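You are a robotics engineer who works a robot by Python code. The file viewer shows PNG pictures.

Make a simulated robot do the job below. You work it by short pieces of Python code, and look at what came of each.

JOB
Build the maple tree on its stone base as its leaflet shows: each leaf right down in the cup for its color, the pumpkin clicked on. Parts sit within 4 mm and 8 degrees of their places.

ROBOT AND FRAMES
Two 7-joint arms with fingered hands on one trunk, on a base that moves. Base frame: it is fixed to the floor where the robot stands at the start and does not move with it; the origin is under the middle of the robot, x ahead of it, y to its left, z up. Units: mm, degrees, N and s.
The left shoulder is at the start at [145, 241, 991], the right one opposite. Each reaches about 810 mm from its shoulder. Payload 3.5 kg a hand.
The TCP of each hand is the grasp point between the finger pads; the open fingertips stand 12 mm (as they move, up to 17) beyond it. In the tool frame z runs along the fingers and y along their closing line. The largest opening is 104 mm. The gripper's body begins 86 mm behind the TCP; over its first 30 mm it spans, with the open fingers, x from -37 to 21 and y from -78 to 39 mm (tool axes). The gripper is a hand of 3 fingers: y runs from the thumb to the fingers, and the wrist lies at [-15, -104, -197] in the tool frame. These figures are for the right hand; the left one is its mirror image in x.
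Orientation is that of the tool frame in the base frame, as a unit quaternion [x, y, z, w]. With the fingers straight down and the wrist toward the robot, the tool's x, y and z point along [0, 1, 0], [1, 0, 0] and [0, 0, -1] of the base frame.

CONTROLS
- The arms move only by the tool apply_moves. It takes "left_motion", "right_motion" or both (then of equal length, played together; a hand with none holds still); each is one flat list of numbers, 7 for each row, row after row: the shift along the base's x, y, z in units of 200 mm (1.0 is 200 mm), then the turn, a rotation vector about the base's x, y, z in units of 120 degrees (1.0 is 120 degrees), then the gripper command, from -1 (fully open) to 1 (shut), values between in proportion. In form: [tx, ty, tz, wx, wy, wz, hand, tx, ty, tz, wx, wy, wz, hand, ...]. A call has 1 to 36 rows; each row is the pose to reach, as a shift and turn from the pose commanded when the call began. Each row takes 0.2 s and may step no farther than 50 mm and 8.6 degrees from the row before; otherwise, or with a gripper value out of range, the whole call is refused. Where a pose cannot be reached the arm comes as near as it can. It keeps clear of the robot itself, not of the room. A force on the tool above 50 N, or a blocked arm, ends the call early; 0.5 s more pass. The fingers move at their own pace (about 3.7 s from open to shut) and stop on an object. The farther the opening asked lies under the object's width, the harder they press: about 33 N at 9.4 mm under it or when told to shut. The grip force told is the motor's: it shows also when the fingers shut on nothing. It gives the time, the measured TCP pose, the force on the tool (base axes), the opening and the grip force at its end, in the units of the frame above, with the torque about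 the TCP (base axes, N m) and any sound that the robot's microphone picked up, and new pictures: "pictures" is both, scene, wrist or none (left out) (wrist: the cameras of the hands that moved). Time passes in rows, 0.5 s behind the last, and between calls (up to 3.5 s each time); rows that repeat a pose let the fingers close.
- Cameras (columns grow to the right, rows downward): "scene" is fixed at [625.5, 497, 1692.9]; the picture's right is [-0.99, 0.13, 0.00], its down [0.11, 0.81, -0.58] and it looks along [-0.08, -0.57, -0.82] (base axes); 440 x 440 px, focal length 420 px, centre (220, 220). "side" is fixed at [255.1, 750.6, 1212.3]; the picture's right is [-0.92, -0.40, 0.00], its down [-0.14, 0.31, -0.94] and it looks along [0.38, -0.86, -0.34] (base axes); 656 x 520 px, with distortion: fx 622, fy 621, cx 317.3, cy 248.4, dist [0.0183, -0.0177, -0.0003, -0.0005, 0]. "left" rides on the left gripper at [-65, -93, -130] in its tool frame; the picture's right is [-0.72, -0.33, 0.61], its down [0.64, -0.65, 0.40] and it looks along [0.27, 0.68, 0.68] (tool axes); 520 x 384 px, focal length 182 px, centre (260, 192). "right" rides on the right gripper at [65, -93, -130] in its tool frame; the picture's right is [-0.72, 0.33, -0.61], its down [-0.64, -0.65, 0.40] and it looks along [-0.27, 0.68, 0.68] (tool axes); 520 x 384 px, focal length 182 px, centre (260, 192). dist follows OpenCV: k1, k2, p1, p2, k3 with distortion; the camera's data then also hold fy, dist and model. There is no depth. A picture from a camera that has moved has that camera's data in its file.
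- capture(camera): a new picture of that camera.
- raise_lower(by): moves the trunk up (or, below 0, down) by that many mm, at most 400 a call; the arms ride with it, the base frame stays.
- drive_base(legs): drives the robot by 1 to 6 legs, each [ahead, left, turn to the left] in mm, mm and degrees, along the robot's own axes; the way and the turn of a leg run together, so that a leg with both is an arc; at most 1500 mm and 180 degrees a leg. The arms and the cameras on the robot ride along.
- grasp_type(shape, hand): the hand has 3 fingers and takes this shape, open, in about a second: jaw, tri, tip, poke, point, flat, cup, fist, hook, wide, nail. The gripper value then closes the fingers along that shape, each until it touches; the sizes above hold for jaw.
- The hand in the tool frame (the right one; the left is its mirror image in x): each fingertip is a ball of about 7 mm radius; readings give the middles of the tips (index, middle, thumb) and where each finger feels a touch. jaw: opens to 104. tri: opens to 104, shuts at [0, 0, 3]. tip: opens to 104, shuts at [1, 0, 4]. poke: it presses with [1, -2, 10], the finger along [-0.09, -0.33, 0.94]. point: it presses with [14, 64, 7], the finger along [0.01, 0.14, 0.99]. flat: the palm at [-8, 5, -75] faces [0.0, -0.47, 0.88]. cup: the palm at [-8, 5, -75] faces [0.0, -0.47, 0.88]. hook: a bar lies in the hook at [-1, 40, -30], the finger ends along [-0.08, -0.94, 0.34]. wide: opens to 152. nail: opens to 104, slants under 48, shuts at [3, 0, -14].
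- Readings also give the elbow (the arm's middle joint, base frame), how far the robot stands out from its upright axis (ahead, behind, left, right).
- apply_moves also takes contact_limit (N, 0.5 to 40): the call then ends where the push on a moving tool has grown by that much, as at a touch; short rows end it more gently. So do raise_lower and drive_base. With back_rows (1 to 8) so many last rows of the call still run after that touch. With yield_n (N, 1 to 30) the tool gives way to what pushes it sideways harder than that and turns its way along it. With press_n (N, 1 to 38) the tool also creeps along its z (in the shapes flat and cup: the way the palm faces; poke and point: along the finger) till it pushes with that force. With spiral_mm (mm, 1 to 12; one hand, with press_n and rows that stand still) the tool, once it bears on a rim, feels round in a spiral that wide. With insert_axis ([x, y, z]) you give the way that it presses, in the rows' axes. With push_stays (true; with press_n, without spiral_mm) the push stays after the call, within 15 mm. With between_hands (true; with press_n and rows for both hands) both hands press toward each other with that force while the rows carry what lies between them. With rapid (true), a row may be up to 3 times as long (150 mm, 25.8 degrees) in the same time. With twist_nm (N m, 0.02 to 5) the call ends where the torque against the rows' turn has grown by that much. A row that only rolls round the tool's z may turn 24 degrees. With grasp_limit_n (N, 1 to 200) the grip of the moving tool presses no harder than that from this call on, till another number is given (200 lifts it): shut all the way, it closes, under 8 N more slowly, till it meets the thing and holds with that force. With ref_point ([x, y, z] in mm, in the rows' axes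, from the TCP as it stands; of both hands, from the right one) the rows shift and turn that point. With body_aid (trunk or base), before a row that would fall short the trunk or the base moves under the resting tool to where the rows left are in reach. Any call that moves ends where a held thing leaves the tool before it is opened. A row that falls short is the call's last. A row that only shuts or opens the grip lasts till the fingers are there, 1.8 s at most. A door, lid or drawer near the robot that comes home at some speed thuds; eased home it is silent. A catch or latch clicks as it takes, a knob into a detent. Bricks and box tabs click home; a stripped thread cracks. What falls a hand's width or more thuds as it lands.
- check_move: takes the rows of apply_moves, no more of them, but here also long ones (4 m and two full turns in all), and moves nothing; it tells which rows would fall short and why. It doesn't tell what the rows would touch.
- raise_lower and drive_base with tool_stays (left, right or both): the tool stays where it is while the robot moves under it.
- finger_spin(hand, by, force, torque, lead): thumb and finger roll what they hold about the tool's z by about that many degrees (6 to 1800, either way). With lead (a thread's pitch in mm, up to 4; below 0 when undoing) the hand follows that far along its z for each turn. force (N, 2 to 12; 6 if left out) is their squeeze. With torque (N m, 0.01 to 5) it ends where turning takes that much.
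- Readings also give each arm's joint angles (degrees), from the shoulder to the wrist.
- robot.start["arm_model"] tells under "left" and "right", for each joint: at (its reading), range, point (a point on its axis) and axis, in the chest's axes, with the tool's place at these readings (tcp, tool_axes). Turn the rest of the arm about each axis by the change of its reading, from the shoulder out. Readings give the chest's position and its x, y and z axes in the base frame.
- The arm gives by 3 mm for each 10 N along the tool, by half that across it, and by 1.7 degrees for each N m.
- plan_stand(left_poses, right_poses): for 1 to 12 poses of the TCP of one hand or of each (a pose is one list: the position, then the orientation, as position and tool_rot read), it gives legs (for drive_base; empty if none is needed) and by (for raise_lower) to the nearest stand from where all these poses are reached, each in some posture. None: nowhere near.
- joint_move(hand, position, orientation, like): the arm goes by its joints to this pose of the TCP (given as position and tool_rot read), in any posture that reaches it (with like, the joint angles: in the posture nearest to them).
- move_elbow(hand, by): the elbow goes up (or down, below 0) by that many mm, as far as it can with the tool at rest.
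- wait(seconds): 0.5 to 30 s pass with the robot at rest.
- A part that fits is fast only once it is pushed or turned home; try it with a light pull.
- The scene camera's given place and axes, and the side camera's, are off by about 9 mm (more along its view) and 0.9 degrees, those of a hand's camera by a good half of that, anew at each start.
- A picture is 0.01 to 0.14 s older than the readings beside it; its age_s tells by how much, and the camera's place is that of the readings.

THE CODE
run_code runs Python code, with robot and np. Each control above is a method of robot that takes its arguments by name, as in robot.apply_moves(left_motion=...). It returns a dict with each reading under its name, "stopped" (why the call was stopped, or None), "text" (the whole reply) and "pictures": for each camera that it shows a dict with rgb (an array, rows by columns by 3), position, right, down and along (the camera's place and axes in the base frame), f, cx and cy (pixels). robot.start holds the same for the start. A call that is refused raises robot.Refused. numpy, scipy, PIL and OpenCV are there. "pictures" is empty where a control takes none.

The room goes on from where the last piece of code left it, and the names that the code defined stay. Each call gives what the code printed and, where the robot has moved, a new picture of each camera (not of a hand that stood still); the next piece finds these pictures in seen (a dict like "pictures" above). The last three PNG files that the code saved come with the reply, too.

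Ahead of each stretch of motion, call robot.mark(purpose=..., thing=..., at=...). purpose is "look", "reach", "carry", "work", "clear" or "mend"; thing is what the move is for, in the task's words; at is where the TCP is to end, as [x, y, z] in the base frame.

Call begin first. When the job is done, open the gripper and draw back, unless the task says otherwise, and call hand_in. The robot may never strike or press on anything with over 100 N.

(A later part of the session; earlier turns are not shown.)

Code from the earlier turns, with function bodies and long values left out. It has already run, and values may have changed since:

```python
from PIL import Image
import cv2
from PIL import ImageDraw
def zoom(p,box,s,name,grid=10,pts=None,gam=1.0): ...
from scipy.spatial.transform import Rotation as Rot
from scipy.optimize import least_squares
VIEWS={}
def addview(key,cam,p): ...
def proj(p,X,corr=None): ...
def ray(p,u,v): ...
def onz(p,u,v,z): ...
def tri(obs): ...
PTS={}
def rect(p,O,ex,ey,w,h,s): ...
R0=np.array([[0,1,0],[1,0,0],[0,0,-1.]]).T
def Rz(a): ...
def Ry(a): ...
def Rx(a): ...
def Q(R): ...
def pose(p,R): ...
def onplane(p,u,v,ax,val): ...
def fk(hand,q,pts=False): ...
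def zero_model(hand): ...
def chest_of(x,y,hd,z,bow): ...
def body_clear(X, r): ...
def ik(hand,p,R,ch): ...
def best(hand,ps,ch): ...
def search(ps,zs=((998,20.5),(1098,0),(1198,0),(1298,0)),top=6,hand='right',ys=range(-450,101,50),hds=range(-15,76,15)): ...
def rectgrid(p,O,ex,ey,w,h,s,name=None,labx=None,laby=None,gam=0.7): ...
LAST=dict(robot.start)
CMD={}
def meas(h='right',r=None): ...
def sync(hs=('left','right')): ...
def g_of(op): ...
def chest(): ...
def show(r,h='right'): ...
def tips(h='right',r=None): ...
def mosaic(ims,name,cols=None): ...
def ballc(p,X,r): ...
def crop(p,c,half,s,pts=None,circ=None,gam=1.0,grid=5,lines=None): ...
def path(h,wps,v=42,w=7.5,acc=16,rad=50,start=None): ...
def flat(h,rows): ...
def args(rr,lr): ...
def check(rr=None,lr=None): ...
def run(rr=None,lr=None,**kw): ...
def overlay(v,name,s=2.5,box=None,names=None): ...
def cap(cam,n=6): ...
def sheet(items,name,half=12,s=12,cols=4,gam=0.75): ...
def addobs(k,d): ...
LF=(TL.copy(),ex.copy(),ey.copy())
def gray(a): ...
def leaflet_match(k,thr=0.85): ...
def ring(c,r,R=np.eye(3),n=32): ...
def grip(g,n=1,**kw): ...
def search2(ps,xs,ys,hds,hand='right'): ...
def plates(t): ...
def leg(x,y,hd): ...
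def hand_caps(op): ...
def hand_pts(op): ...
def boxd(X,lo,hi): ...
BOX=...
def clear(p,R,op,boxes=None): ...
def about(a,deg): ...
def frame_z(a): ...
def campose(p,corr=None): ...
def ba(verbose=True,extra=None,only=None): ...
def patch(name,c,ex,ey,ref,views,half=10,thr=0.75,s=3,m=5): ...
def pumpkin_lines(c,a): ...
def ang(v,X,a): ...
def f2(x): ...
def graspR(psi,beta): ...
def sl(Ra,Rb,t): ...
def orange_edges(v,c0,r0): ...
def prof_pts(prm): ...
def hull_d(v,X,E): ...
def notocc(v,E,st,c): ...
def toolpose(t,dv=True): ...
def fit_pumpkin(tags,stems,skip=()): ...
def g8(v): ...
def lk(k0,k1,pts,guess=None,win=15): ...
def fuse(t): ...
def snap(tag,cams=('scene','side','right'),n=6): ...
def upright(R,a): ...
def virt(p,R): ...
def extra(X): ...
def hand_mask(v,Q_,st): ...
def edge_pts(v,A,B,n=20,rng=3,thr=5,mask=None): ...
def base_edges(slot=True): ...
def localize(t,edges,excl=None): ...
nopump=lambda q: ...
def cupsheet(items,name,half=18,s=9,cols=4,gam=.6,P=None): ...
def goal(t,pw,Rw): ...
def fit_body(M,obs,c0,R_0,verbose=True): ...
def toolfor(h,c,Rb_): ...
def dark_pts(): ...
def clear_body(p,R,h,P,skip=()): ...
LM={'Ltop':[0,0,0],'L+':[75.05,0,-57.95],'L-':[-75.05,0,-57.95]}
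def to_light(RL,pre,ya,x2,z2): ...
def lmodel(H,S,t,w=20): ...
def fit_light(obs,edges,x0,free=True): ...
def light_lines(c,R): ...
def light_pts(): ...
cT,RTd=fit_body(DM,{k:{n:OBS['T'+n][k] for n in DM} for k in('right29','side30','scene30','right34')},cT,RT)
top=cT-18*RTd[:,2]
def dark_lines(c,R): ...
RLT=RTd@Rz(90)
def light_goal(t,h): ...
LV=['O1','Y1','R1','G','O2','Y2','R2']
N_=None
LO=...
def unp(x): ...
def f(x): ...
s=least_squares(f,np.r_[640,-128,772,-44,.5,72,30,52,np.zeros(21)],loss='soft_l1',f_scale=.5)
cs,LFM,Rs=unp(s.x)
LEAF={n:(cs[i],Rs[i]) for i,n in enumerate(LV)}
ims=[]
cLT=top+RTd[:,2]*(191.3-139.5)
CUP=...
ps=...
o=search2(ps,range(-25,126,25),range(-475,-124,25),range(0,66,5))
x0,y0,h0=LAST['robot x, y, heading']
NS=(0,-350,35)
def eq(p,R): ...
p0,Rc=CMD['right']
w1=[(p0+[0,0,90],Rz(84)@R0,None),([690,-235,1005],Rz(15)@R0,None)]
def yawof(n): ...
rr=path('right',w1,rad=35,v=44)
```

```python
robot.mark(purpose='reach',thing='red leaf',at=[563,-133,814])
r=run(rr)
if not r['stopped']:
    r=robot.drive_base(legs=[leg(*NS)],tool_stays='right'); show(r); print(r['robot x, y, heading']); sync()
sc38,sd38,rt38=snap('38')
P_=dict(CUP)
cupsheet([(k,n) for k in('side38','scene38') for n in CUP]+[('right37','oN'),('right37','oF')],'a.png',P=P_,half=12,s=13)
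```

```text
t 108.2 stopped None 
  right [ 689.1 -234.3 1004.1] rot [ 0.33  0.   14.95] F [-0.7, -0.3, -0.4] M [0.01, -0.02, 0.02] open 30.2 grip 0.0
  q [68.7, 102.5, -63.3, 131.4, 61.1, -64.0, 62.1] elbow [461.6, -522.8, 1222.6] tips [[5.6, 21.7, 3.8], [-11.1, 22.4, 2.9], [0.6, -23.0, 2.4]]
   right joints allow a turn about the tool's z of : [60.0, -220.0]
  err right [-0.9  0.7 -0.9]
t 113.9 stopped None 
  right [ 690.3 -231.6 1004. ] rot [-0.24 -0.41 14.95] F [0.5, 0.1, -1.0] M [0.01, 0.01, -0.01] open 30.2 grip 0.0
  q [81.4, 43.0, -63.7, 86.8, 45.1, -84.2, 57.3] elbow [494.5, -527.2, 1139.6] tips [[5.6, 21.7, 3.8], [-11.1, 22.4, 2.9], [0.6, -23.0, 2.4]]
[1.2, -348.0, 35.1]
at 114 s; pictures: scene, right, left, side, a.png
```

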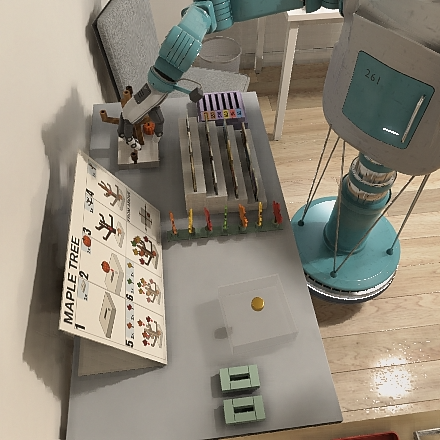

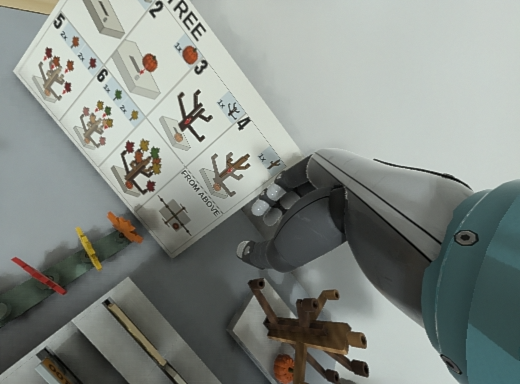

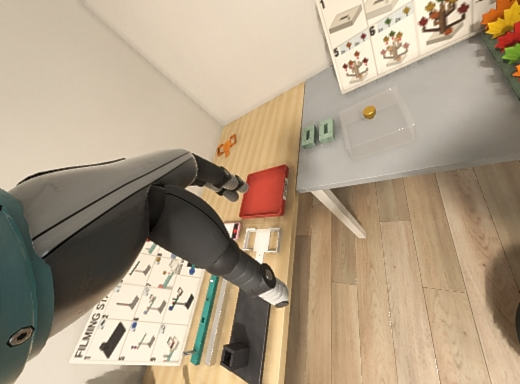

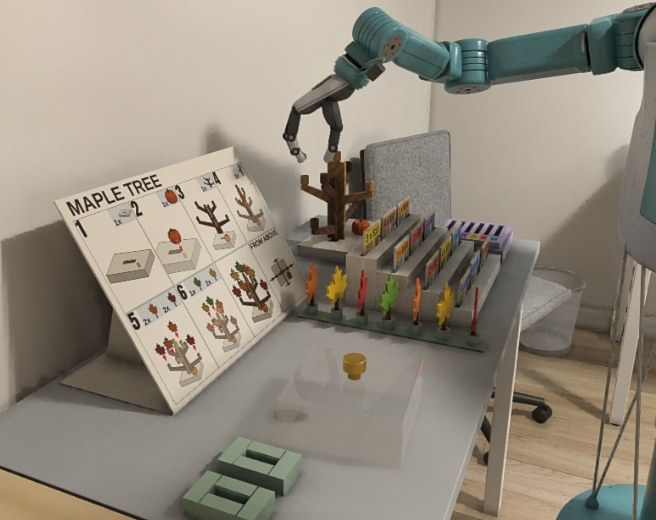

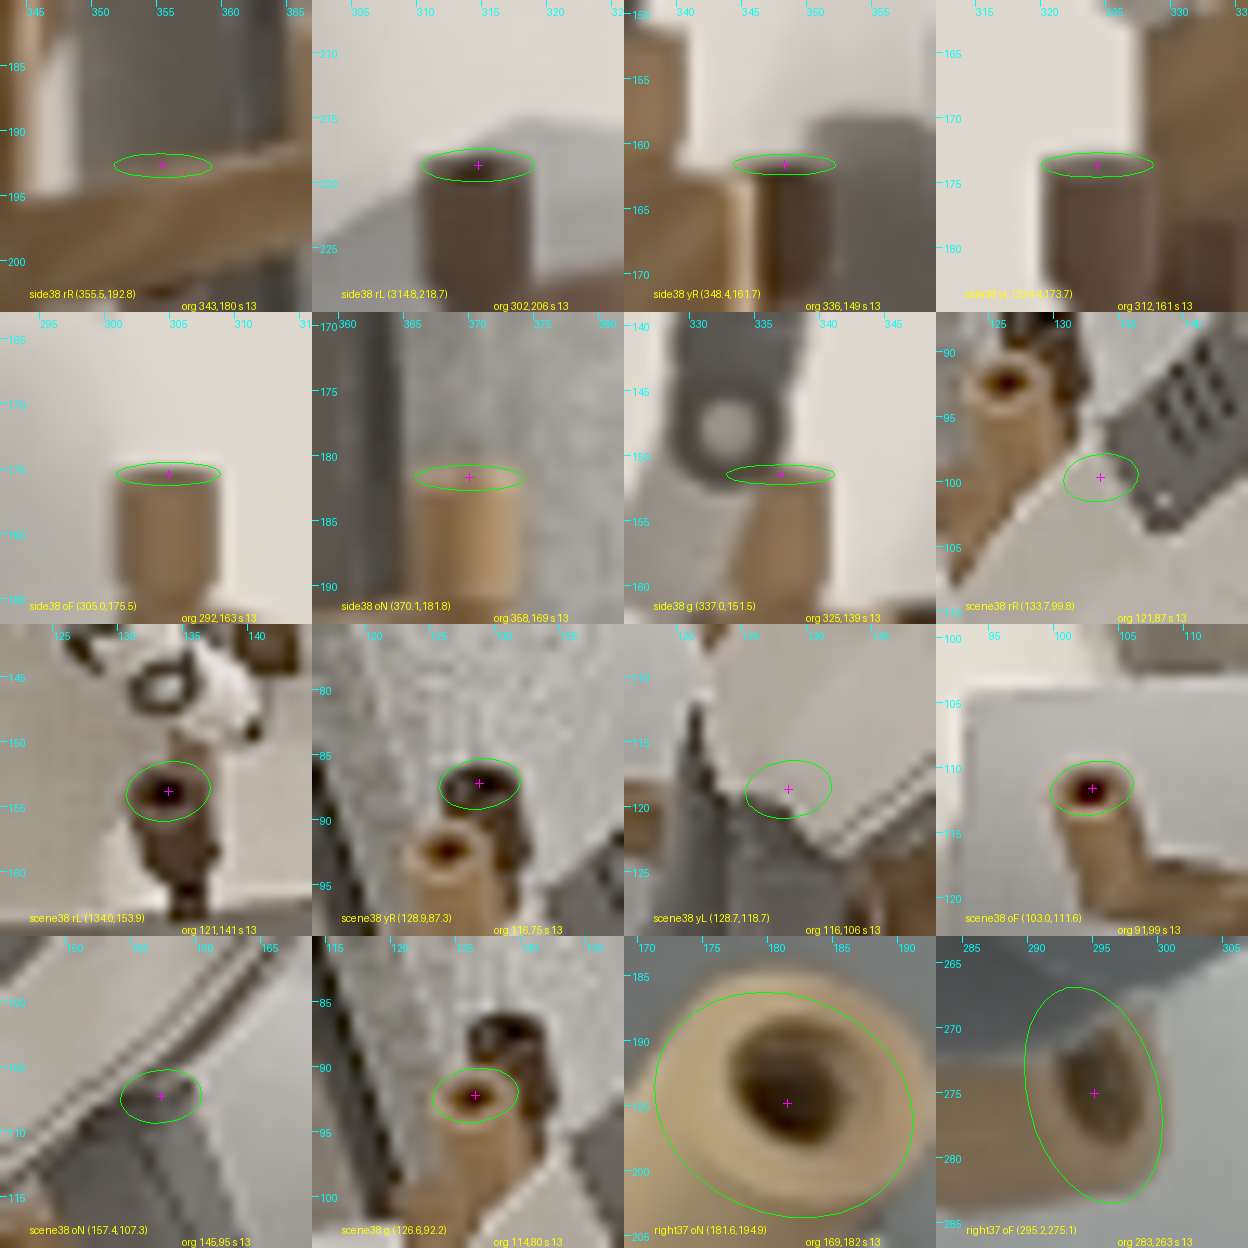

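```python
Image.fromarray(rect(rt38,LF[0],LF[1],LF[2],420,300,3)).save('c.png')
HALF=[(0,79),(5.5,68),(12,69.5),(9,51),(17,56),(20,53),(30,54.5),(27,43),(30.5,39),(17,26),(19,17),(3,20)]
POLY=np.array(HALF+[(-y,z) for y,z in HALF[:0:-1]])
ZB=-14.0
def leaf_lines(c,R,stem=True):
    L=[[c+R@[x,y,z] for y,z in list(POLY)+[POLY[0]]] for x in(-2,2)]
    return L+([ring(c+R@[0,0,ZB],3,R,12),[c+R@[0,0,ZB],c+R@[0,0,20]]] if stem else [])
def leaf_cloud(c,R):
    g=np.array([(y,z) for y in np.arange(-30,31,3) for z in np.arange(17,80,3) if cv2.pointPolygonTest(POLY.astype(np.float32),(float(y),float(z)),True)>-.5]+[tuple(q) for q in POLY])
    return c+np.c_[np.zeros(len(g)),g]@R.T
def clear_leaves(p,R,op,names):
    P,Rr,I=hand_pts(op); X=np.array(p)+P@R.T
    return sorted((round(float((np.linalg.norm(X[:,None]-leaf_cloud(*LEAF[n]),axis=2).min(1)-Rr).min()-2),1),n) for n in names)[:2]
def grasp_of(n):
    c,R=LEAF[n]; Rg=Rz(yawof(n))@R0; return c+[0,0,45]-Rg@np.array([-1.2,-1.2,0]),Rg
for n in LV: print(n,clear_leaves(*grasp_of(n),14,[m for m in LV if m!=n]),clear(*grasp_of(n),14,{k:v for k,v in BOX.items() if k!='leaves'})[0])
pg,Rg=grasp_of('R1')
rr=path('right',[(pg+[0,0,115],Rg,g_of(14)),(pg+[0,0,58],Rg,None)],rad=45,v=40); c=check(rr)
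robot.mark(purpose='reach',thing='red leaf',at=[float(x) for x in pg])
r=run(rr)
sc39,sd39,rt39=snap('39')
mosaic([crop(rt39,proj(rt39,LEAF['R1'][0]+[-20,0,40]),(75,70),5,lines=L,gam=.7,grid=10) for L in(sum([leaf_lines(*LEAF[n],False)+[ring(LEAF[n][0],9.5)] for n in LV],[]),None)],'a.png')
```

```text
O1 [(2.8, 'Y1'), (44.3, 'R1')] (13.3, 'leaflet1', 5)
Y1 [(2.5, 'O1'), (2.8, 'R1')] (33.1, 'step3', 5)
R1 [(-3.0, 'Y1'), (2.2, 'G')] (30.6, 'note3', 10)
G [(2.1, 'O2'), (2.8, 'R1')] (24.2, 'step3', 5)
O2 [(-2.6, 'G'), (1.7, 'Y2')] (39.3, 'step2', 4)
Y2 [(2.0, 'R2'), (3.4, 'O2')] (36.0, 'note1', 5)
R2 [(-1.9, 'Y2'), (40.9, 'O2')] (51.0, 'table', 0)
rows 9 every row is in reach
right fingertips at the last pose, as now bent (base frame): [[585.0, -124.0, 869.0], [587.0, -141.0, 869.0], [541.0, -135.0, 870.0]]
t 116.1 stopped None 
  right [ 563.7 -131.2  872.1] rot [0.08 0.08 6.49] F [0.2, 0.0, 0.2] M [0.02, -0.02, 0.03] open 13.2 grip 0.1
  q [69.5, 23.5, -73.2, 88.0, 27.1, -91.8, 87.0] elbow [463.9, -438.3, 1065.8] tips [[5.6, 14.5, 4.1], [-11.3, 13.5, 4.8], [-0.1, -14.9, 3.5]]
   right joints allow a turn about the tool's z of : [70.0, -140.0]
  err right [-0.31  0.17 -0.43]
at 116 s; pictures: scene, right, side, c.png, a.png
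```

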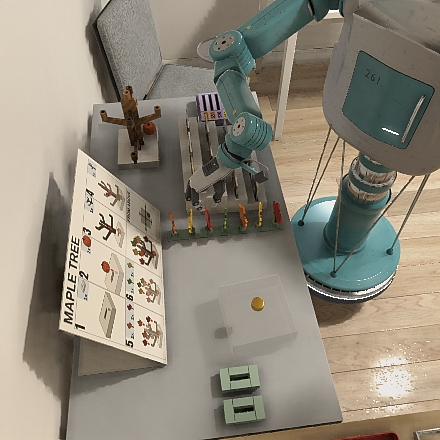

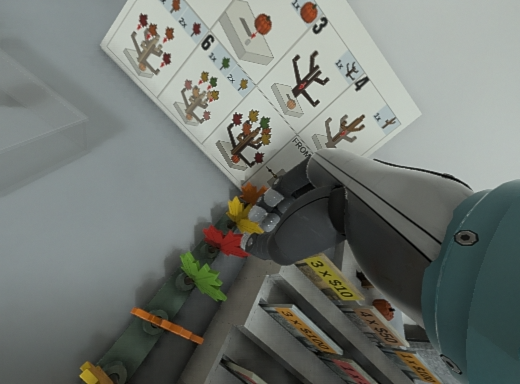

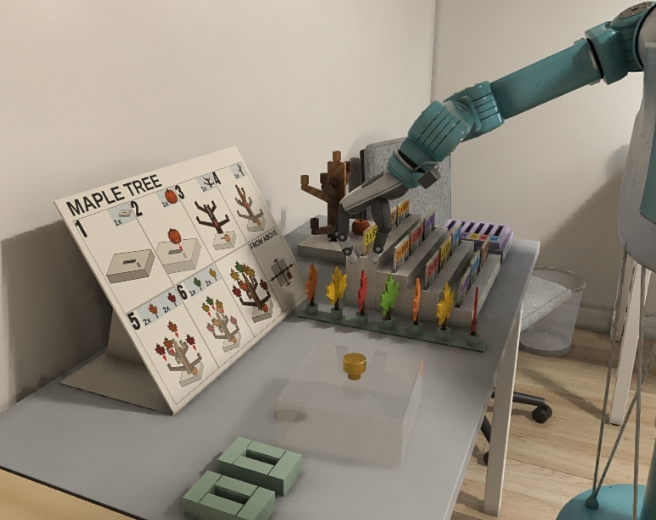

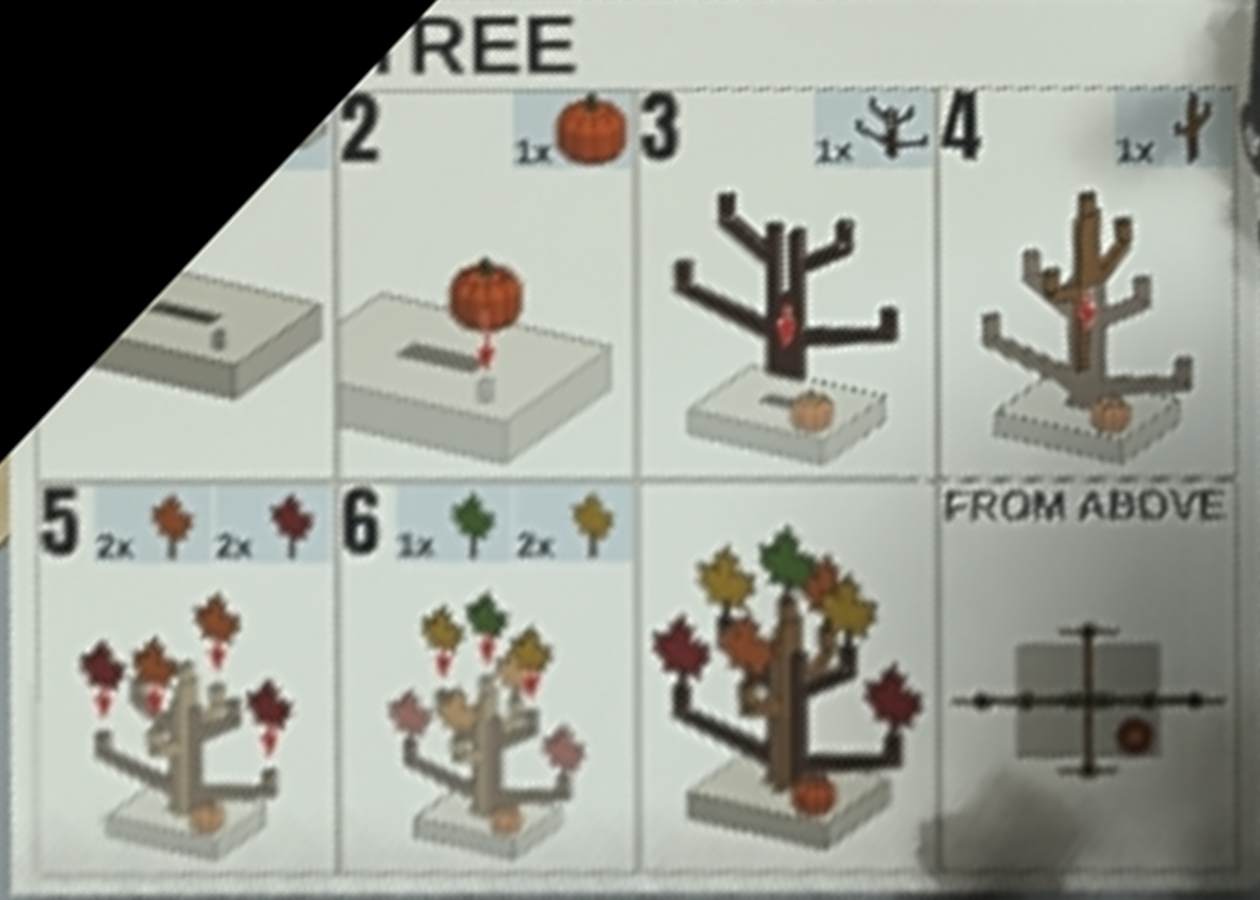

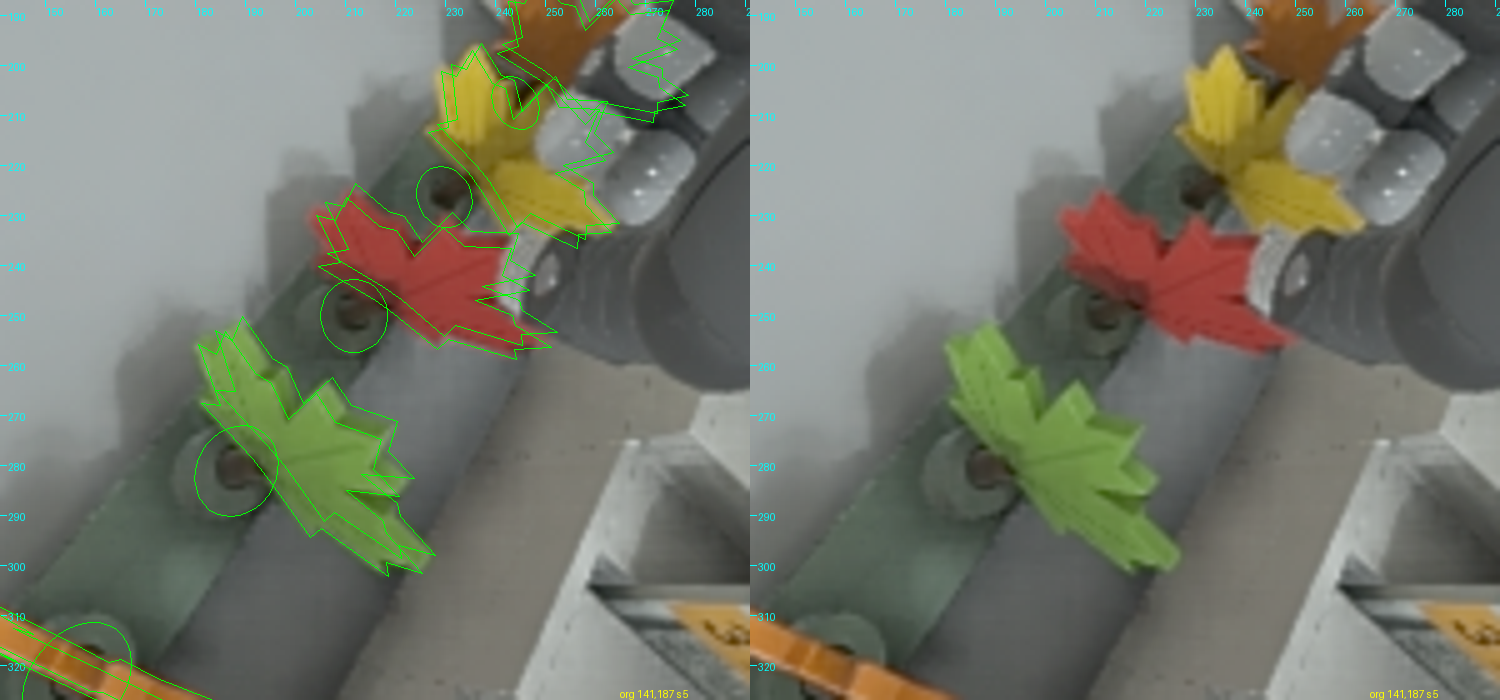

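```python
p,R=toolpose('39'); P,Rr,_=hand_pts(14); X=p+P@R.T; ims=[]
up=p-pg
for v,h,s in((sd39,36,9),(sc39,27,12)):
    ims.append(crop(v,proj(v,p+R@[0,10,-25]),h,s,circ=[ballc(v,x,r_)[0] for i,(x,r_) in enumerate(zip(X[:72],Rr[:72])) if i%8 in(0,)],gam=.6,lines=leaf_lines(LEAF['Y1'][0]+up,LEAF['Y1'][1],False)[:1]))
    ims.append(crop(v,proj(v,p+R@[0,10,-25]),h,s,gam=.6))
mosaic(ims,'a.png',2)
```

```text
at 116 s; pictures: a.png
```

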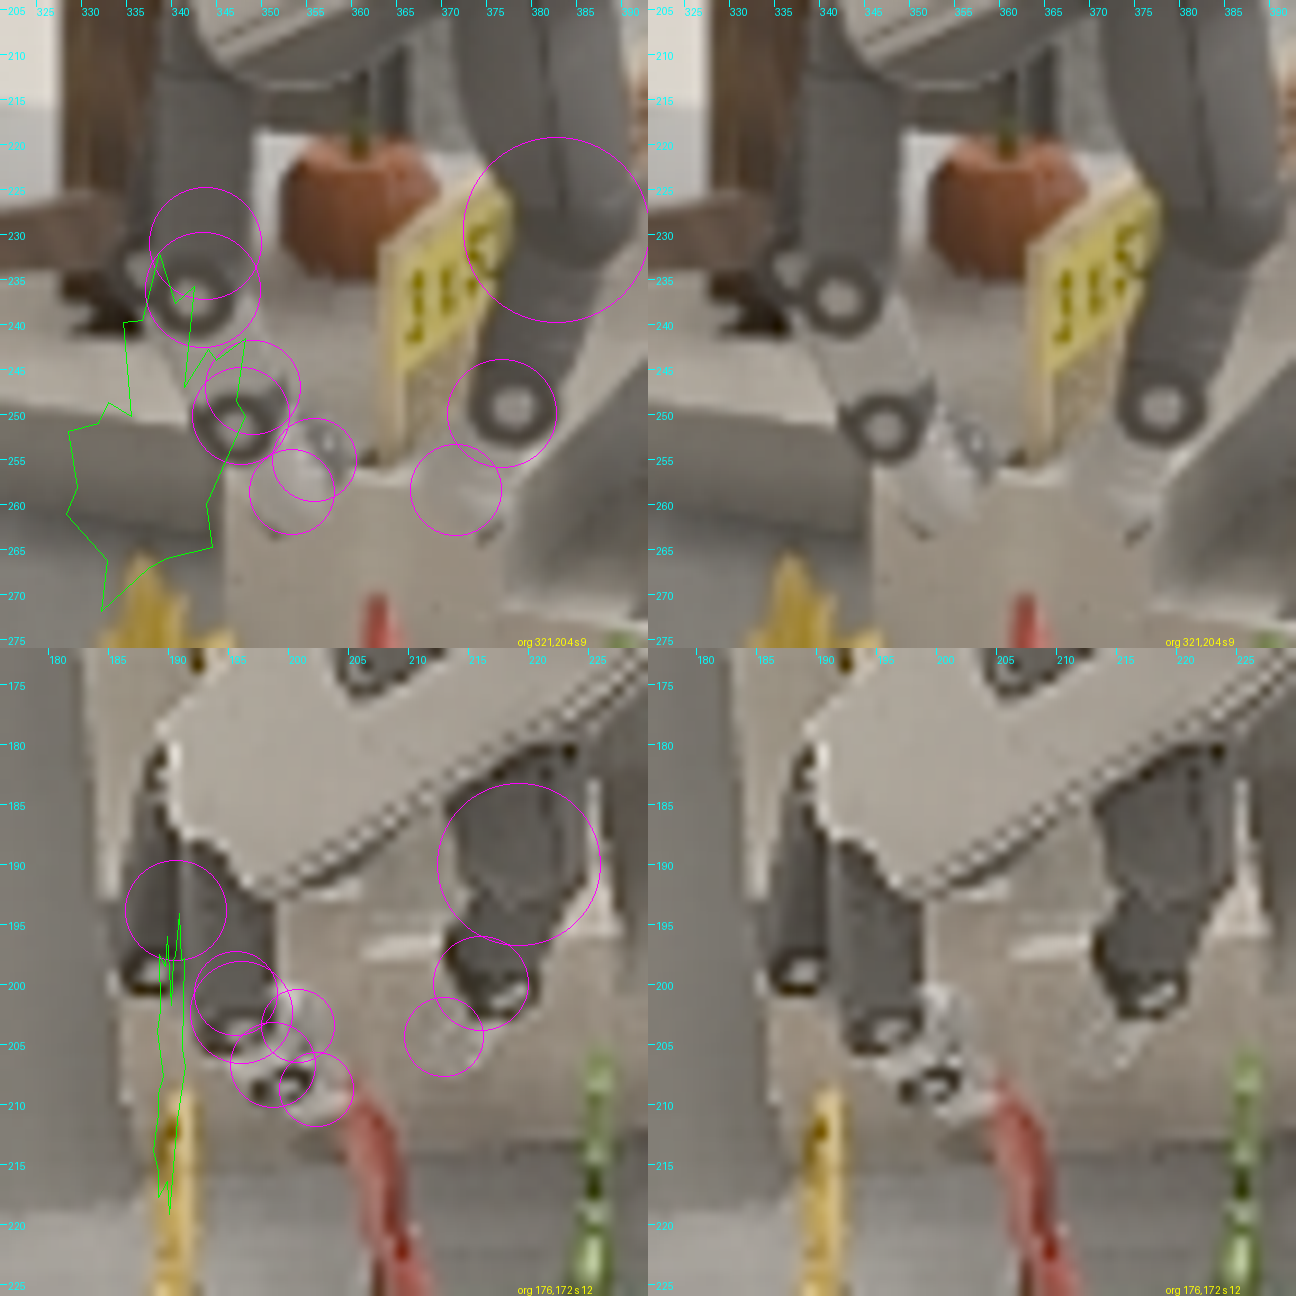

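```python
for n,a,b in(('mPIP',(336,233.8),(188.7,199)),('iPIP',(341.8,237.3),(196,204.3)),('iDIP',(347.3,251.3),(199.6,208.3)),('tIP',(378.2,249.3),(217.8,201.3))):
    X=tri({'side39':a,'scene39':b}); print(n,(X-p)@R,proj(sd39,X)-a,proj(sc39,X)-b)
def hand_caps(op):
    h=op/2+7; k=max(0,1-op/70)
    I=[[6,h,4],[7.5,h+9.5,-9],[10,h*.8+21,-33],[13,25,-76]]; M=[[-11,h,4],[-12,h+14,-6],[-14,h*.7+34,-28],[-16,33,-76]]
    T=[[0,-h,3],[0,-h-9,-12],[-1,-h*.6-23,-43],[-2,-45,-92]]
    c=[(I[0],I[1],7),(I[1],I[2],7.5),(I[2],I[3],9),(M[0],M[1],7),(M[1],M[2],7.5),(M[2],M[3],9),(T[0],T[1],7.5),(T[1],T[2],9),(T[2],T[3],15)]
    c+=[([4,15,-88],[0,-60,-143],20),([-18,22,-88],[-25,-60,-143],20),([-15,-71,-153],[-15,-104,-197],45),([68,-101,-138],[30,-100,-170],20)]
    return [(np.array(a,float),np.array(b,float),r) for a,b,r in c]
def clear_leaves(p,R,op,names):
    P,Rr,I=hand_pts(op); X=np.array(p)+P@R.T
    return [(n,round(float((np.linalg.norm(X[:,None]-leaf_cloud(*LEAF[n]),axis=2).min(1)-Rr).min()-2),1)) for n in names]
c=LEAF['R1'][0]
for yw in(6.5,0,-4,-8):
    for hz in(45,48):
        for ox in(-1.2,1):
            Rg=Rz(yw)@R0; print(yw,hz,ox,clear_leaves(c+[0,0,hz]-Rg@[ox,0,0],Rg,13.5,['Y1','R1','G']))
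```

```text
mPIP [ -2.91  44.45 -32.37] [ 0.49 -0.2 ] [-0.26  0.24]
iPIP [ 17.38  30.47 -33.79] [-0.04  0.01] [ 0.02 -0.02]
iDIP [ 13.43  22.19 -10.16] [ 0.11 -0.05] [-0.06  0.05]
tIP [  7.3  -24.99 -15.54] [-0.38  0.16] [ 0.2  -0.17]
6.5 45 -1.2 [('Y1', -6.9), ('R1', 4.5), ('G', -0.0)]
6.5 45 1 [('Y1', -7.4), ('R1', 4.5), ('G', 0.9)]
6.5 48 -1.2 [('Y1', -6.1), ('R1', 4.5), ('G', 1.7)]
6.5 48 1 [('Y1', -6.1), ('R1', 4.5), ('G', 2.6)]
0 45 -1.2 [('Y1', -7.8), ('R1', 3.4), ('G', -0.8)]
0 45 1 [('Y1', -6.5), ('R1', 3.2), ('G', -0.5)]
0 48 -1.2 [('Y1', -5.8), ('R1', 3.4), ('G', 1.1)]
0 48 1 [('Y1', -5.0), ('R1', 3.2), ('G', 1.3)]
-4 45 -1.2 [('Y1', -6.0), ('R1', 2.6), ('G', -0.7)]
-4 45 1 [('Y1', -4.2), ('R1', 2.2), ('G', -0.8)]
-4 48 -1.2 [('Y1', -4.2), ('R1', 2.6), ('G', 1.1)]
-4 48 1 [('Y1', -2.6), ('R1', 2.2), ('G', 1.0)]
-8 45 -1.2 [('Y1', -3.5), ('R1', 1.8), ('G', -0.2)]
-8 45 1 [('Y1', -1.5), ('R1', 1.2), ('G', -0.8)]
-8 48 -1.2 [('Y1', -1.7), ('R1', 1.8), ('G', 1.6)]
-8 48 1 [('Y1', 0.0), ('R1', 1.2), ('G', 1.1)]
at 116 s; pictures: none, as the robot has not moved
```

```python
def hand_caps(op):
    h=op/2+7
    I=[[6,h,4],[6.5,h+8.5,-10],[9.5,h*.8+19.5,-34],[13,25,-76]]; M=[[-11,h,4.5],[-11,h+11,-9],[-11.5,h*.7+35,-32],[-14,33,-78]]
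    T=[[0,-h-.5,3],[-.5,-h-11,-15.5],[-1,-h*.6-25,-46],[-2,-45,-92]]
    c=[(I[0],I[1],7),(I[1],I[2],7.5),(I[2],I[3],8.5),(M[0],M[1],7),(M[1],M[2],7.7),(M[2],M[3],8.7),(T[0],T[1],7.5),(T[1],T[2],8.5),(T[2],T[3],13)]
    c+=[([4,15,-88],[0,-60,-143],20),([-18,22,-88],[-25,-60,-143],20),([-15,-71,-153],[-15,-104,-197],45),([68,-101,-138],[30,-100,-170],20)]
    return [(np.array(a,float),np.array(b,float),r) for a,b,r in c]
for yw in(6.5,3,0,-3):
    for ox in(4,7,10):
        Rg=Rz(yw)@R0; print(yw,ox,[clear_leaves(c+[0,0,hz]-Rg@[ox,0,0],Rg,13.5,['Y1','R1','G']) for hz in(46,48)])
```

```text
6.5 4 [[('Y1', -6.3), ('R1', 4.6), ('G', 5.5)], [('Y1', -4.9), ('R1', 4.6), ('G', 6.8)]]
6.5 7 [[('Y1', -6.4), ('R1', 4.6), ('G', 7.3)], [('Y1', -4.9), ('R1', 4.6), ('G', 8.5)]]
6.5 10 [[('Y1', -4.4), ('R1', 4.6), ('G', 9.3)], [('Y1', -3.4), ('R1', 4.6), ('G', 10.5)]]
3 4 [[('Y1', -5.8), ('R1', 3.7), ('G', 4.3)], [('Y1', -4.5), ('R1', 3.7), ('G', 5.7)]]
3 7 [[('Y1', -4.2), ('R1', 3.5), ('G', 5.8)], [('Y1', -3.3), ('R1', 3.5), ('G', 7.1)]]
3 10 [[('Y1', -1.8), ('R1', 3.3), ('G', 7.6)], [('Y1', -1.1), ('R1', 3.3), ('G', 8.8)]]
0 4 [[('Y1', -4.3), ('R1', 2.9), ('G', 3.4)], [('Y1', -3.3), ('R1', 2.9), ('G', 4.9)]]
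0 7 [[('Y1', -2.1), ('R1', 2.6), ('G', 4.7)], [('Y1', -1.4), ('R1', 2.6), ('G', 6.0)]]
0 10 [[('Y1', 0.5), ('R1', 2.2), ('G', 6.3)], [('Y1', 1.0), ('R1', 2.2), ('G', 7.5)]]
-3 4 [[('Y1', -2.4), ('R1', 2.0), ('G', 2.8)], [('Y1', -1.6), ('R1', 2.0), ('G', 4.3)]]
-3 7 [[('Y1', 0.1), ('R1', 1.5), ('G', 3.7)], [('Y1', 0.6), ('R1', 1.5), ('G', 5.1)]]
-3 10 [[('Y1', 2.7), ('R1', 1.0), ('G', 5.0)], [('Y1', 3.2), ('R1', 1.0), ('G', 6.3)]]
at 116 s; pictures: none, as the robot has not moved
```

```python
CL={n:leaf_cloud(*LEAF[n]) for n in LV}
def cl2(p,R,op,n):
    P,Rr,I=hand_pts(op); X=np.array(p)+P[:72]@R.T
    return float((np.linalg.norm(X[:,None]-CL[n],axis=2).min(1)-Rr[:72]).min()-2)
for n,nb in(('R1',['Y1','G']),('R2',['Y2']),('O2',['G','Y2'])):
    out=[]
    for yw in(-1,1,3,5,7):
        for roll in(0,8,14,20):
            for ox in(4,7,10):
                Rg=Rz(yw)@Rx(roll)@R0; p=LEAF[n][0]+[0,0,47.5]-Rz(yw)@R0@[ox,-.5,0]
                a=min(cl2(p,Rg,13.5,m) for m in nb); b=cl2(p,Rg,13.5,n); out.append((round(min(a,b),1),yw,roll,ox,round(a,1),round(b,1)))
    out.sort(reverse=True); print(n,out[:10])
```

```text
R1 [(2.8, -1, 14, 7, 2.8, 2.8), (2.7, 1, 8, 10, 2.7, 3.1), (2.4, -1, 8, 10, 3.3, 2.4), (1.9, 1, 14, 7, 1.9, 3.5), (1.7, 1, 14, 10, 1.7, 3.2), (1.7, -1, 14, 10, 1.7, 2.5), (1.4, 3, 14, 10, 1.4, 3.9), (1.4, -1, 20, 4, 1.4, 3.4), (1.4, -1, 8, 7, 1.4, 2.8), (1.4, -1, 0, 10, 1.4, 2.3)]
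R2 [(2.3, 3, 14, 10, 2.3, 2.5), (2.3, -1, 20, 4, 2.3, 2.3), (2.2, 1, 14, 7, 2.4, 2.2), (1.8, 1, 14, 10, 2.3, 1.8), (1.8, -1, 20, 7, 1.8, 1.8), (1.7, 5, 14, 10, 1.7, 3.2), (1.7, 1, 20, 7, 1.7, 2.4), (1.7, 1, 8, 10, 3.0, 1.7), (1.6, -1, 14, 7, 3.5, 1.6), (1.5, 3, 8, 10, 1.5, 2.4)]
O2 [(2.4, 1, 8, 10, 3.3, 2.4), (2.3, 1, 14, 7, 2.3, 2.8), (2.2, -1, 14, 7, 3.0, 2.2), (2.0, -1, 8, 7, 2.0, 2.1), (1.9, -1, 20, 4, 1.9, 2.8), (1.7, 3, 14, 10, 1.7, 3.2), (1.7, 3, 8, 10, 1.7, 3.1), (1.7, 1, 14, 10, 1.7, 2.4), (1.7, -1, 14, 10, 1.7, 1.7), (1.7, -1, 8, 10, 3.5, 1.7)]
at 116 s; pictures: none, as the robot has not moved
```

```python
GP={'R1':(1,9,10,47.5),'O2':(1.5,9,10,47.5),'R2':(2.5,11,10,47.5)}
def grasp_of(n):
    yw,roll,ox,hz=GP.get(n,(yawof(n),0,-1.2,46))
    return LEAF[n][0]+[0,0,hz]-Rz(yw)@R0@[ox,-.5,0],Rz(yw)@Rx(roll)@R0
pw,Rw=grasp_of('R1'); pg,Rg=goal('39',pw,Rw)
robot.mark(purpose='reach',thing='red leaf',at=[float(x) for x in pw])
r=run(path('right',[(pg+[0,0,32],Rg,None),(pg,Rg,None)],v=18,w=5,acc=6,rad=10))
sd40,rt40=snap('40',('side','right'))
r=grip(1.0,2,grasp_limit_n=8)
sc41,sd41,rt41=snap('41')
mosaic([crop(v,proj(v,LEAF['R1'][0]+[0,0,40]),h,s,lines=leaf_lines(*LEAF['R1'],False)[:1]+leaf_lines(*LEAF['Y1'],False)[:1],gam=.7,grid=10) for v,h,s in((rt40,55,6),(rt41,55,6),(sd40,47,7),(sd41,47,7))],'a.png',2)
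```

```text
t 117.9 stopped None 
  right [ 562.7 -143.8  817.9] rot [9.   0.08 1.3 ] F [-0.7, -0.4, -0.4] M [-0.03, 0.01, 0.02] open 13.2 grip 0.1
  q [61.7, 27.4, -73.4, 89.3, 20.9, -82.3, 98.1] elbow [453.7, -468.4, 1036.5] tips [[5.6, 14.5, 4.1], [-11.3, 13.5, 4.8], [-0.1, -14.9, 3.5]]
   right joints allow a turn about the tool's z of : [80.0, -70.0]
  err right [-1.8  -1.63  0.24]
t 119.2 stopped None 
  right [ 562.8 -143.7  817.9] rot [9.   0.08 1.3 ] F [0.3, -0.5, 0.0] M [0.03, -0.04, -0.03] open 0.0 grip 8.2
  q [61.7, 27.4, -73.4, 89.3, 20.9, -82.3, 98.1] elbow [452.4, -469.9, 1033.5] tips [[6.0, 5.0, 5.5], [-11.5, 7.1, 3.7], [1.0, -8.5, 3.0]]
   left_mean force : [0.17, 0.11, 0.04]
   right_mean force : [-0.07, 0.05, 0.18]
   right_touch : [[4.8, -0.3, 5.2], [-11.7, 2.6, 3.6], [-0.2, -2.7, 2.3]]
   right joints allow a turn about the tool's z of : [80.0, -70.0]
  err right [-1.7  -1.53  0.24]
at 119 s; pictures: scene, right, side, a.png
```

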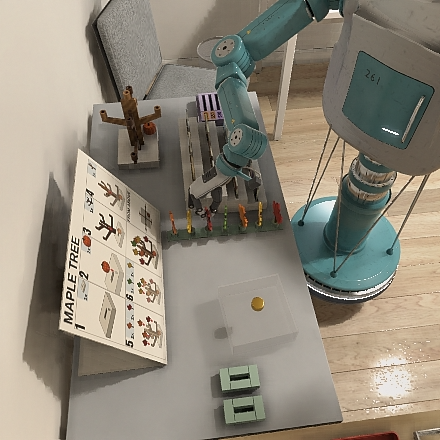

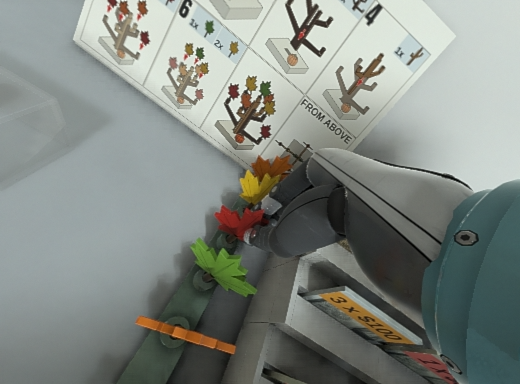

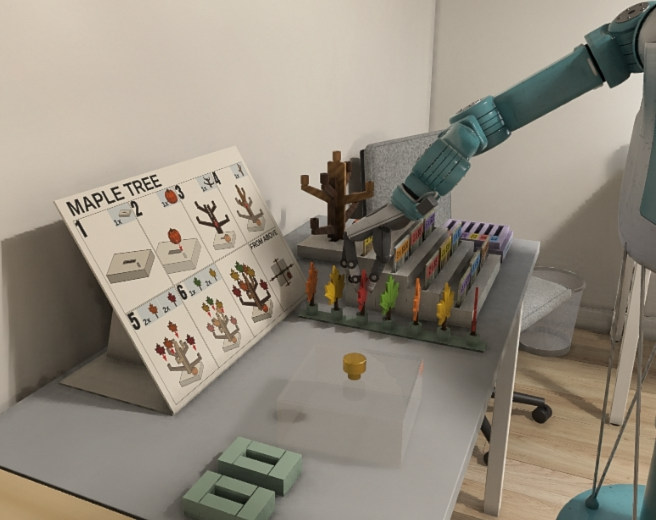

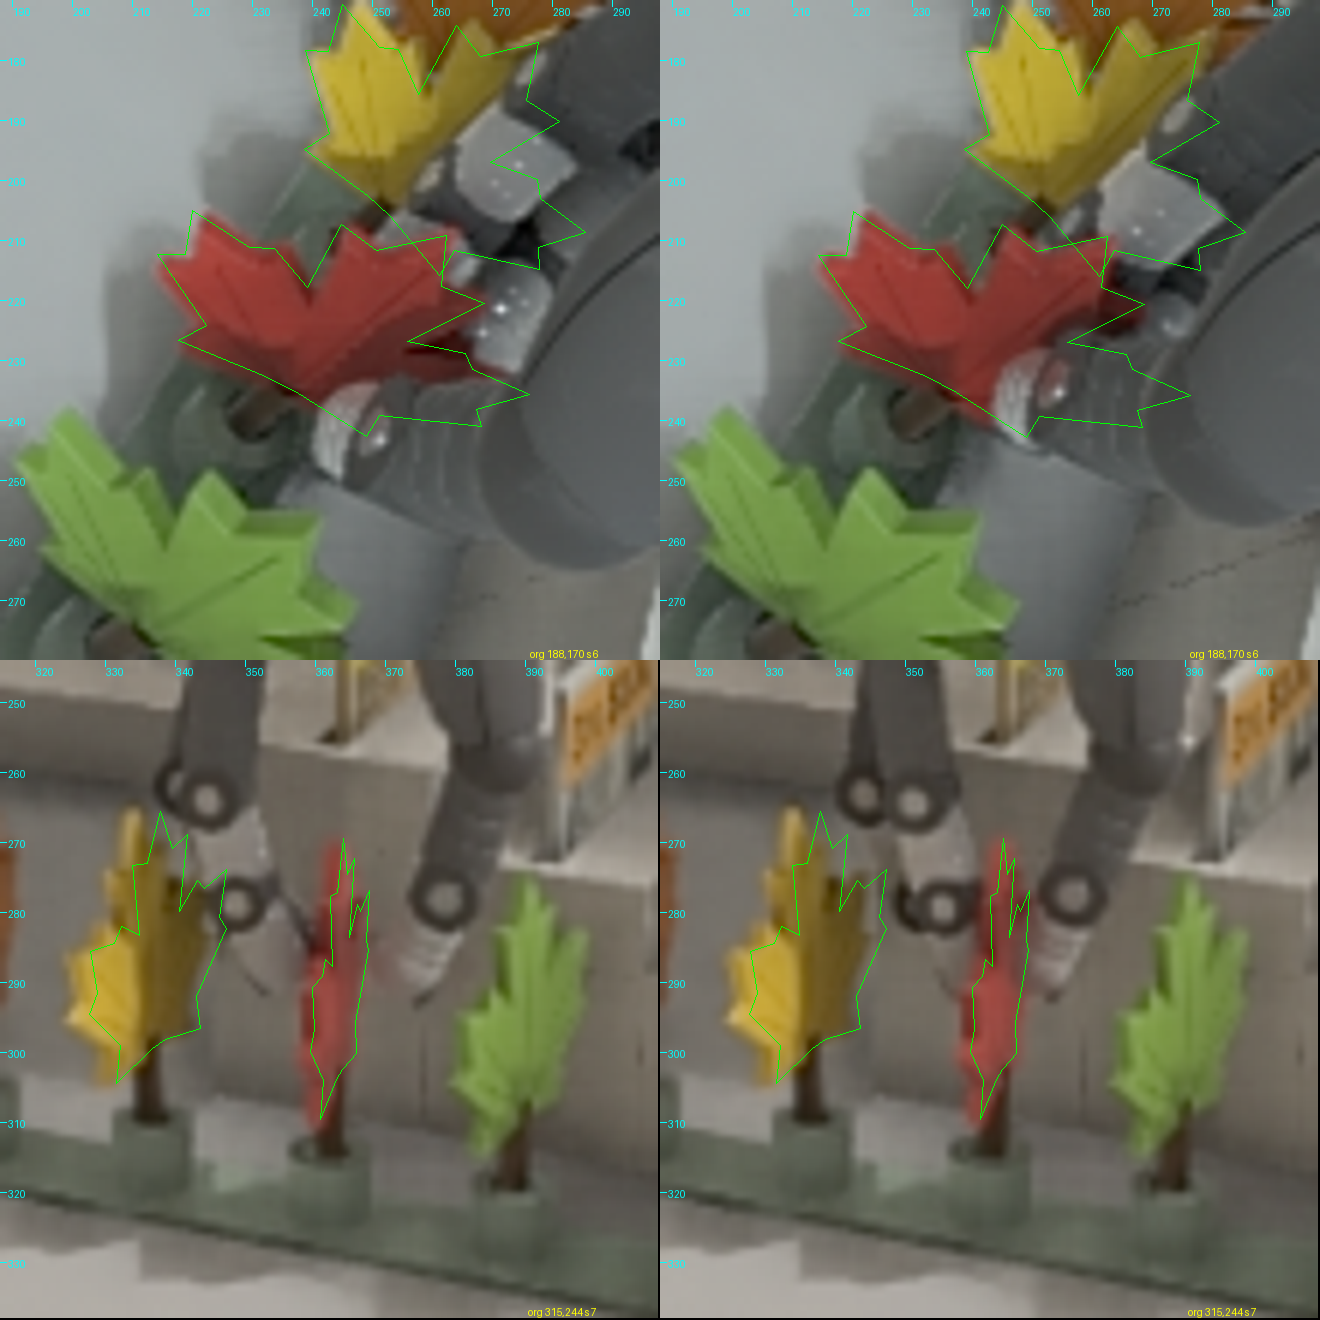

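```python
robot.mark(purpose='carry',thing='red leaf',at=[740,-357,900])
p0,Rc=CMD['right']
r=run(path('right',[(p0+[0,0,25],Rc,None),(p0+[-2,0,140],Rc,None)],v=35,acc=7))
sc42,sd42,rt42=snap('42')
p41,R41=toolpose('41'); hF=((LEAF['R1'][0]-p41)@R41,R41.T@LEAF['R1'][1])
p,R=toolpose('42'); c,Rr=p+R@hF[0],R@hF[1]
mosaic([crop(v,proj(v,c+[0,0,30]),h,s,lines=L,gam=.7,grid=5) for L in(leaf_lines(c,Rr),None) for v,h,s in((rt42,36,7),(sd42,36,7),(sc42,25,10))],'a.png',3)
```

```text
t 121.3 stopped None 
  right [ 562.  -143.4  957.8] rot [8.92 0.16 1.3 ] F [0.1, -0.8, 0.3] M [-0.01, 0.0, 0.02] open 0.0 grip 8.2
  q [73.4, 29.3, -66.2, 100.5, 32.4, -99.1, 93.3] elbow [477.5, -467.1, 1091.7] tips [[6.0, 5.0, 5.5], [-11.5, 7.1, 3.7], [0.2, -9.4, 3.3]]
   right_touch : [[4.9, -0.1, 4.0], [-11.9, 1.6, 2.9], [-0.1, -3.6, 3.5]]
   right joints allow a turn about the tool's z of : [100.0, -170.0]
  err right [-0.5  -1.23  0.14]
at 121 s; pictures: scene, right, side, a.png
```

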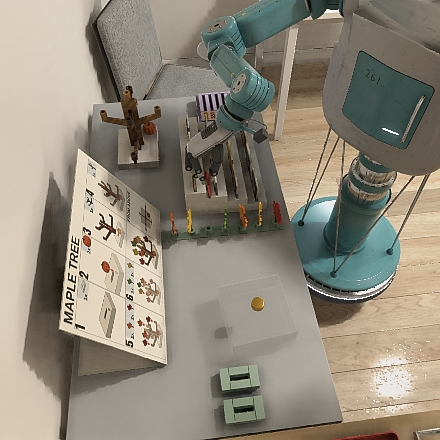

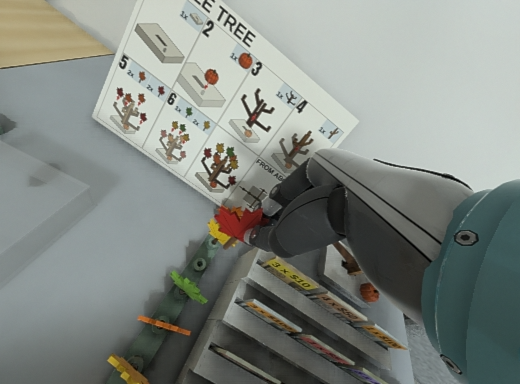

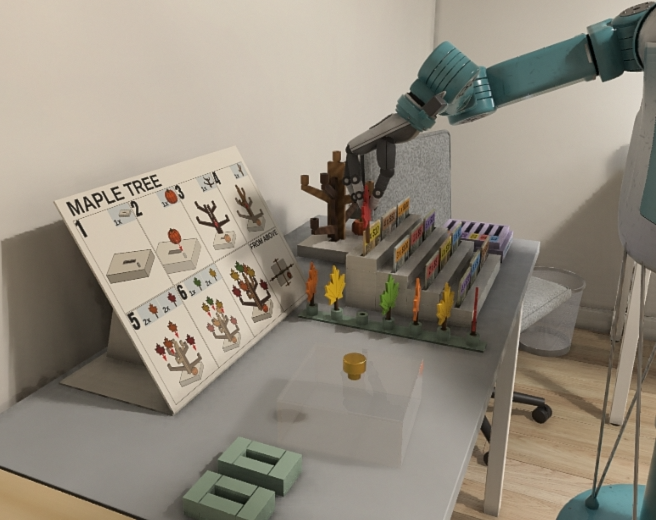

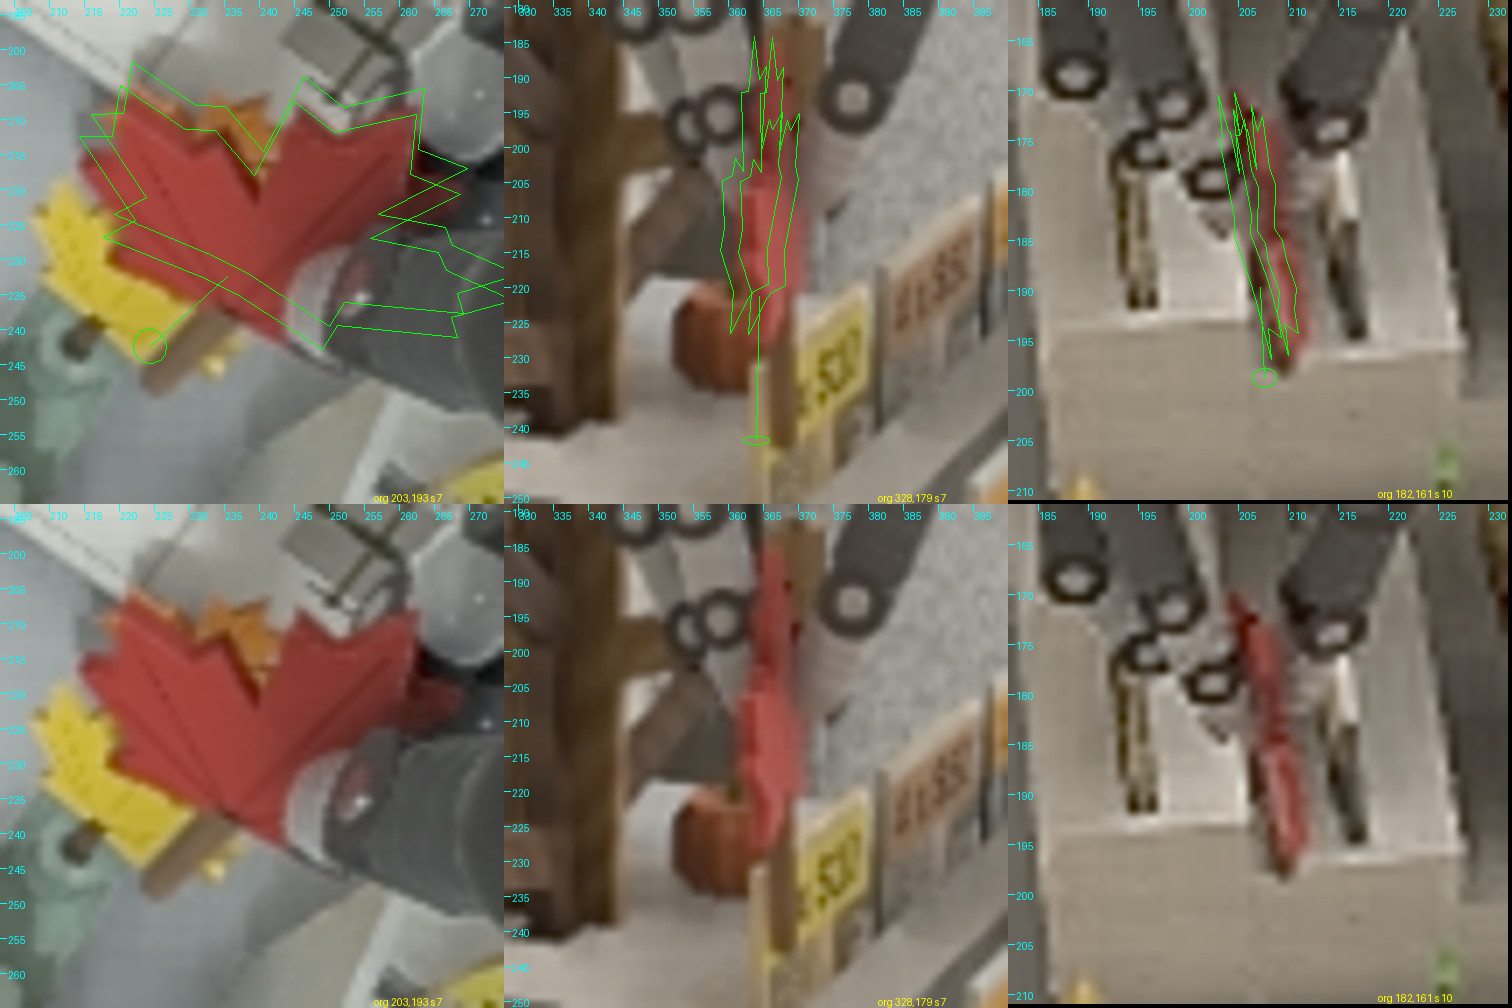

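```python
ims=[]
for k,n in(('right41','G'),('right41','R1'),('right39','G')):
    c_,R_=LEAF[n]; im=Image.fromarray(rect(VIEWS[k],c_+R_@[-2,40,90],-R_[:,1],-R_[:,2],80,100,6)); d=ImageDraw.Draw(im)
    d.line([((40-y)*6,(90-z)*6) for y,z in list(POLY)+[POLY[0]]],fill=(0,0,255)); ims.append(im)
mosaic(ims,'a.png')
FM={'end':[0,0,-15],'tip':[0,0,78.5],'tipf':[-2,0,78.5],'A':[-2,30,54.5],'B':[-2,30.5,39],'C':[-2,19,17],'D':[-2,12,69.5],'neck':[0,0,12]}
o42={'right42':{'end':(225.3,246.7),'tipf':(261.8,211.3),'A':(220.6,208.8),'B':(214.2,216.5),'C':(218.2,229.7),'D':(245,211.2)},'side42':{'end':(367.6,242.2),'tip':(366,184.8)},'scene42':{'end':(209.5,197.7)}}
cb,Rb=fit_body(FM,o42,c,Rr); print(tri({k:o['end'] for k,o in o42.items()}),cb+Rb@FM['end'])
ZB=-15.
mosaic([crop(v,proj(v,c+[0,0,30]),h,s,lines=leaf_lines(cb,Rb),gam=.7,grid=5) for v,h,s in((rt42,36,7),(sd42,36,7),(sc42,25,10))],'b.png',3)
```

```text
body [ 558.53 -135.05  909.1 ] euler zyx [ 7.24  1.61 -1.75] res [-0.1  0.3  0.5  0.3 -0.6 -0.1  0.1 -0.1  0.1  1.2 -0.1 -1.2 -0.6  0.1  0.2 -0.  -0.5  0. ]
[ 557.42 -135.23  894.73] [ 558.17 -135.56  894.11]
at 121 s; pictures: a.png, b.png
```

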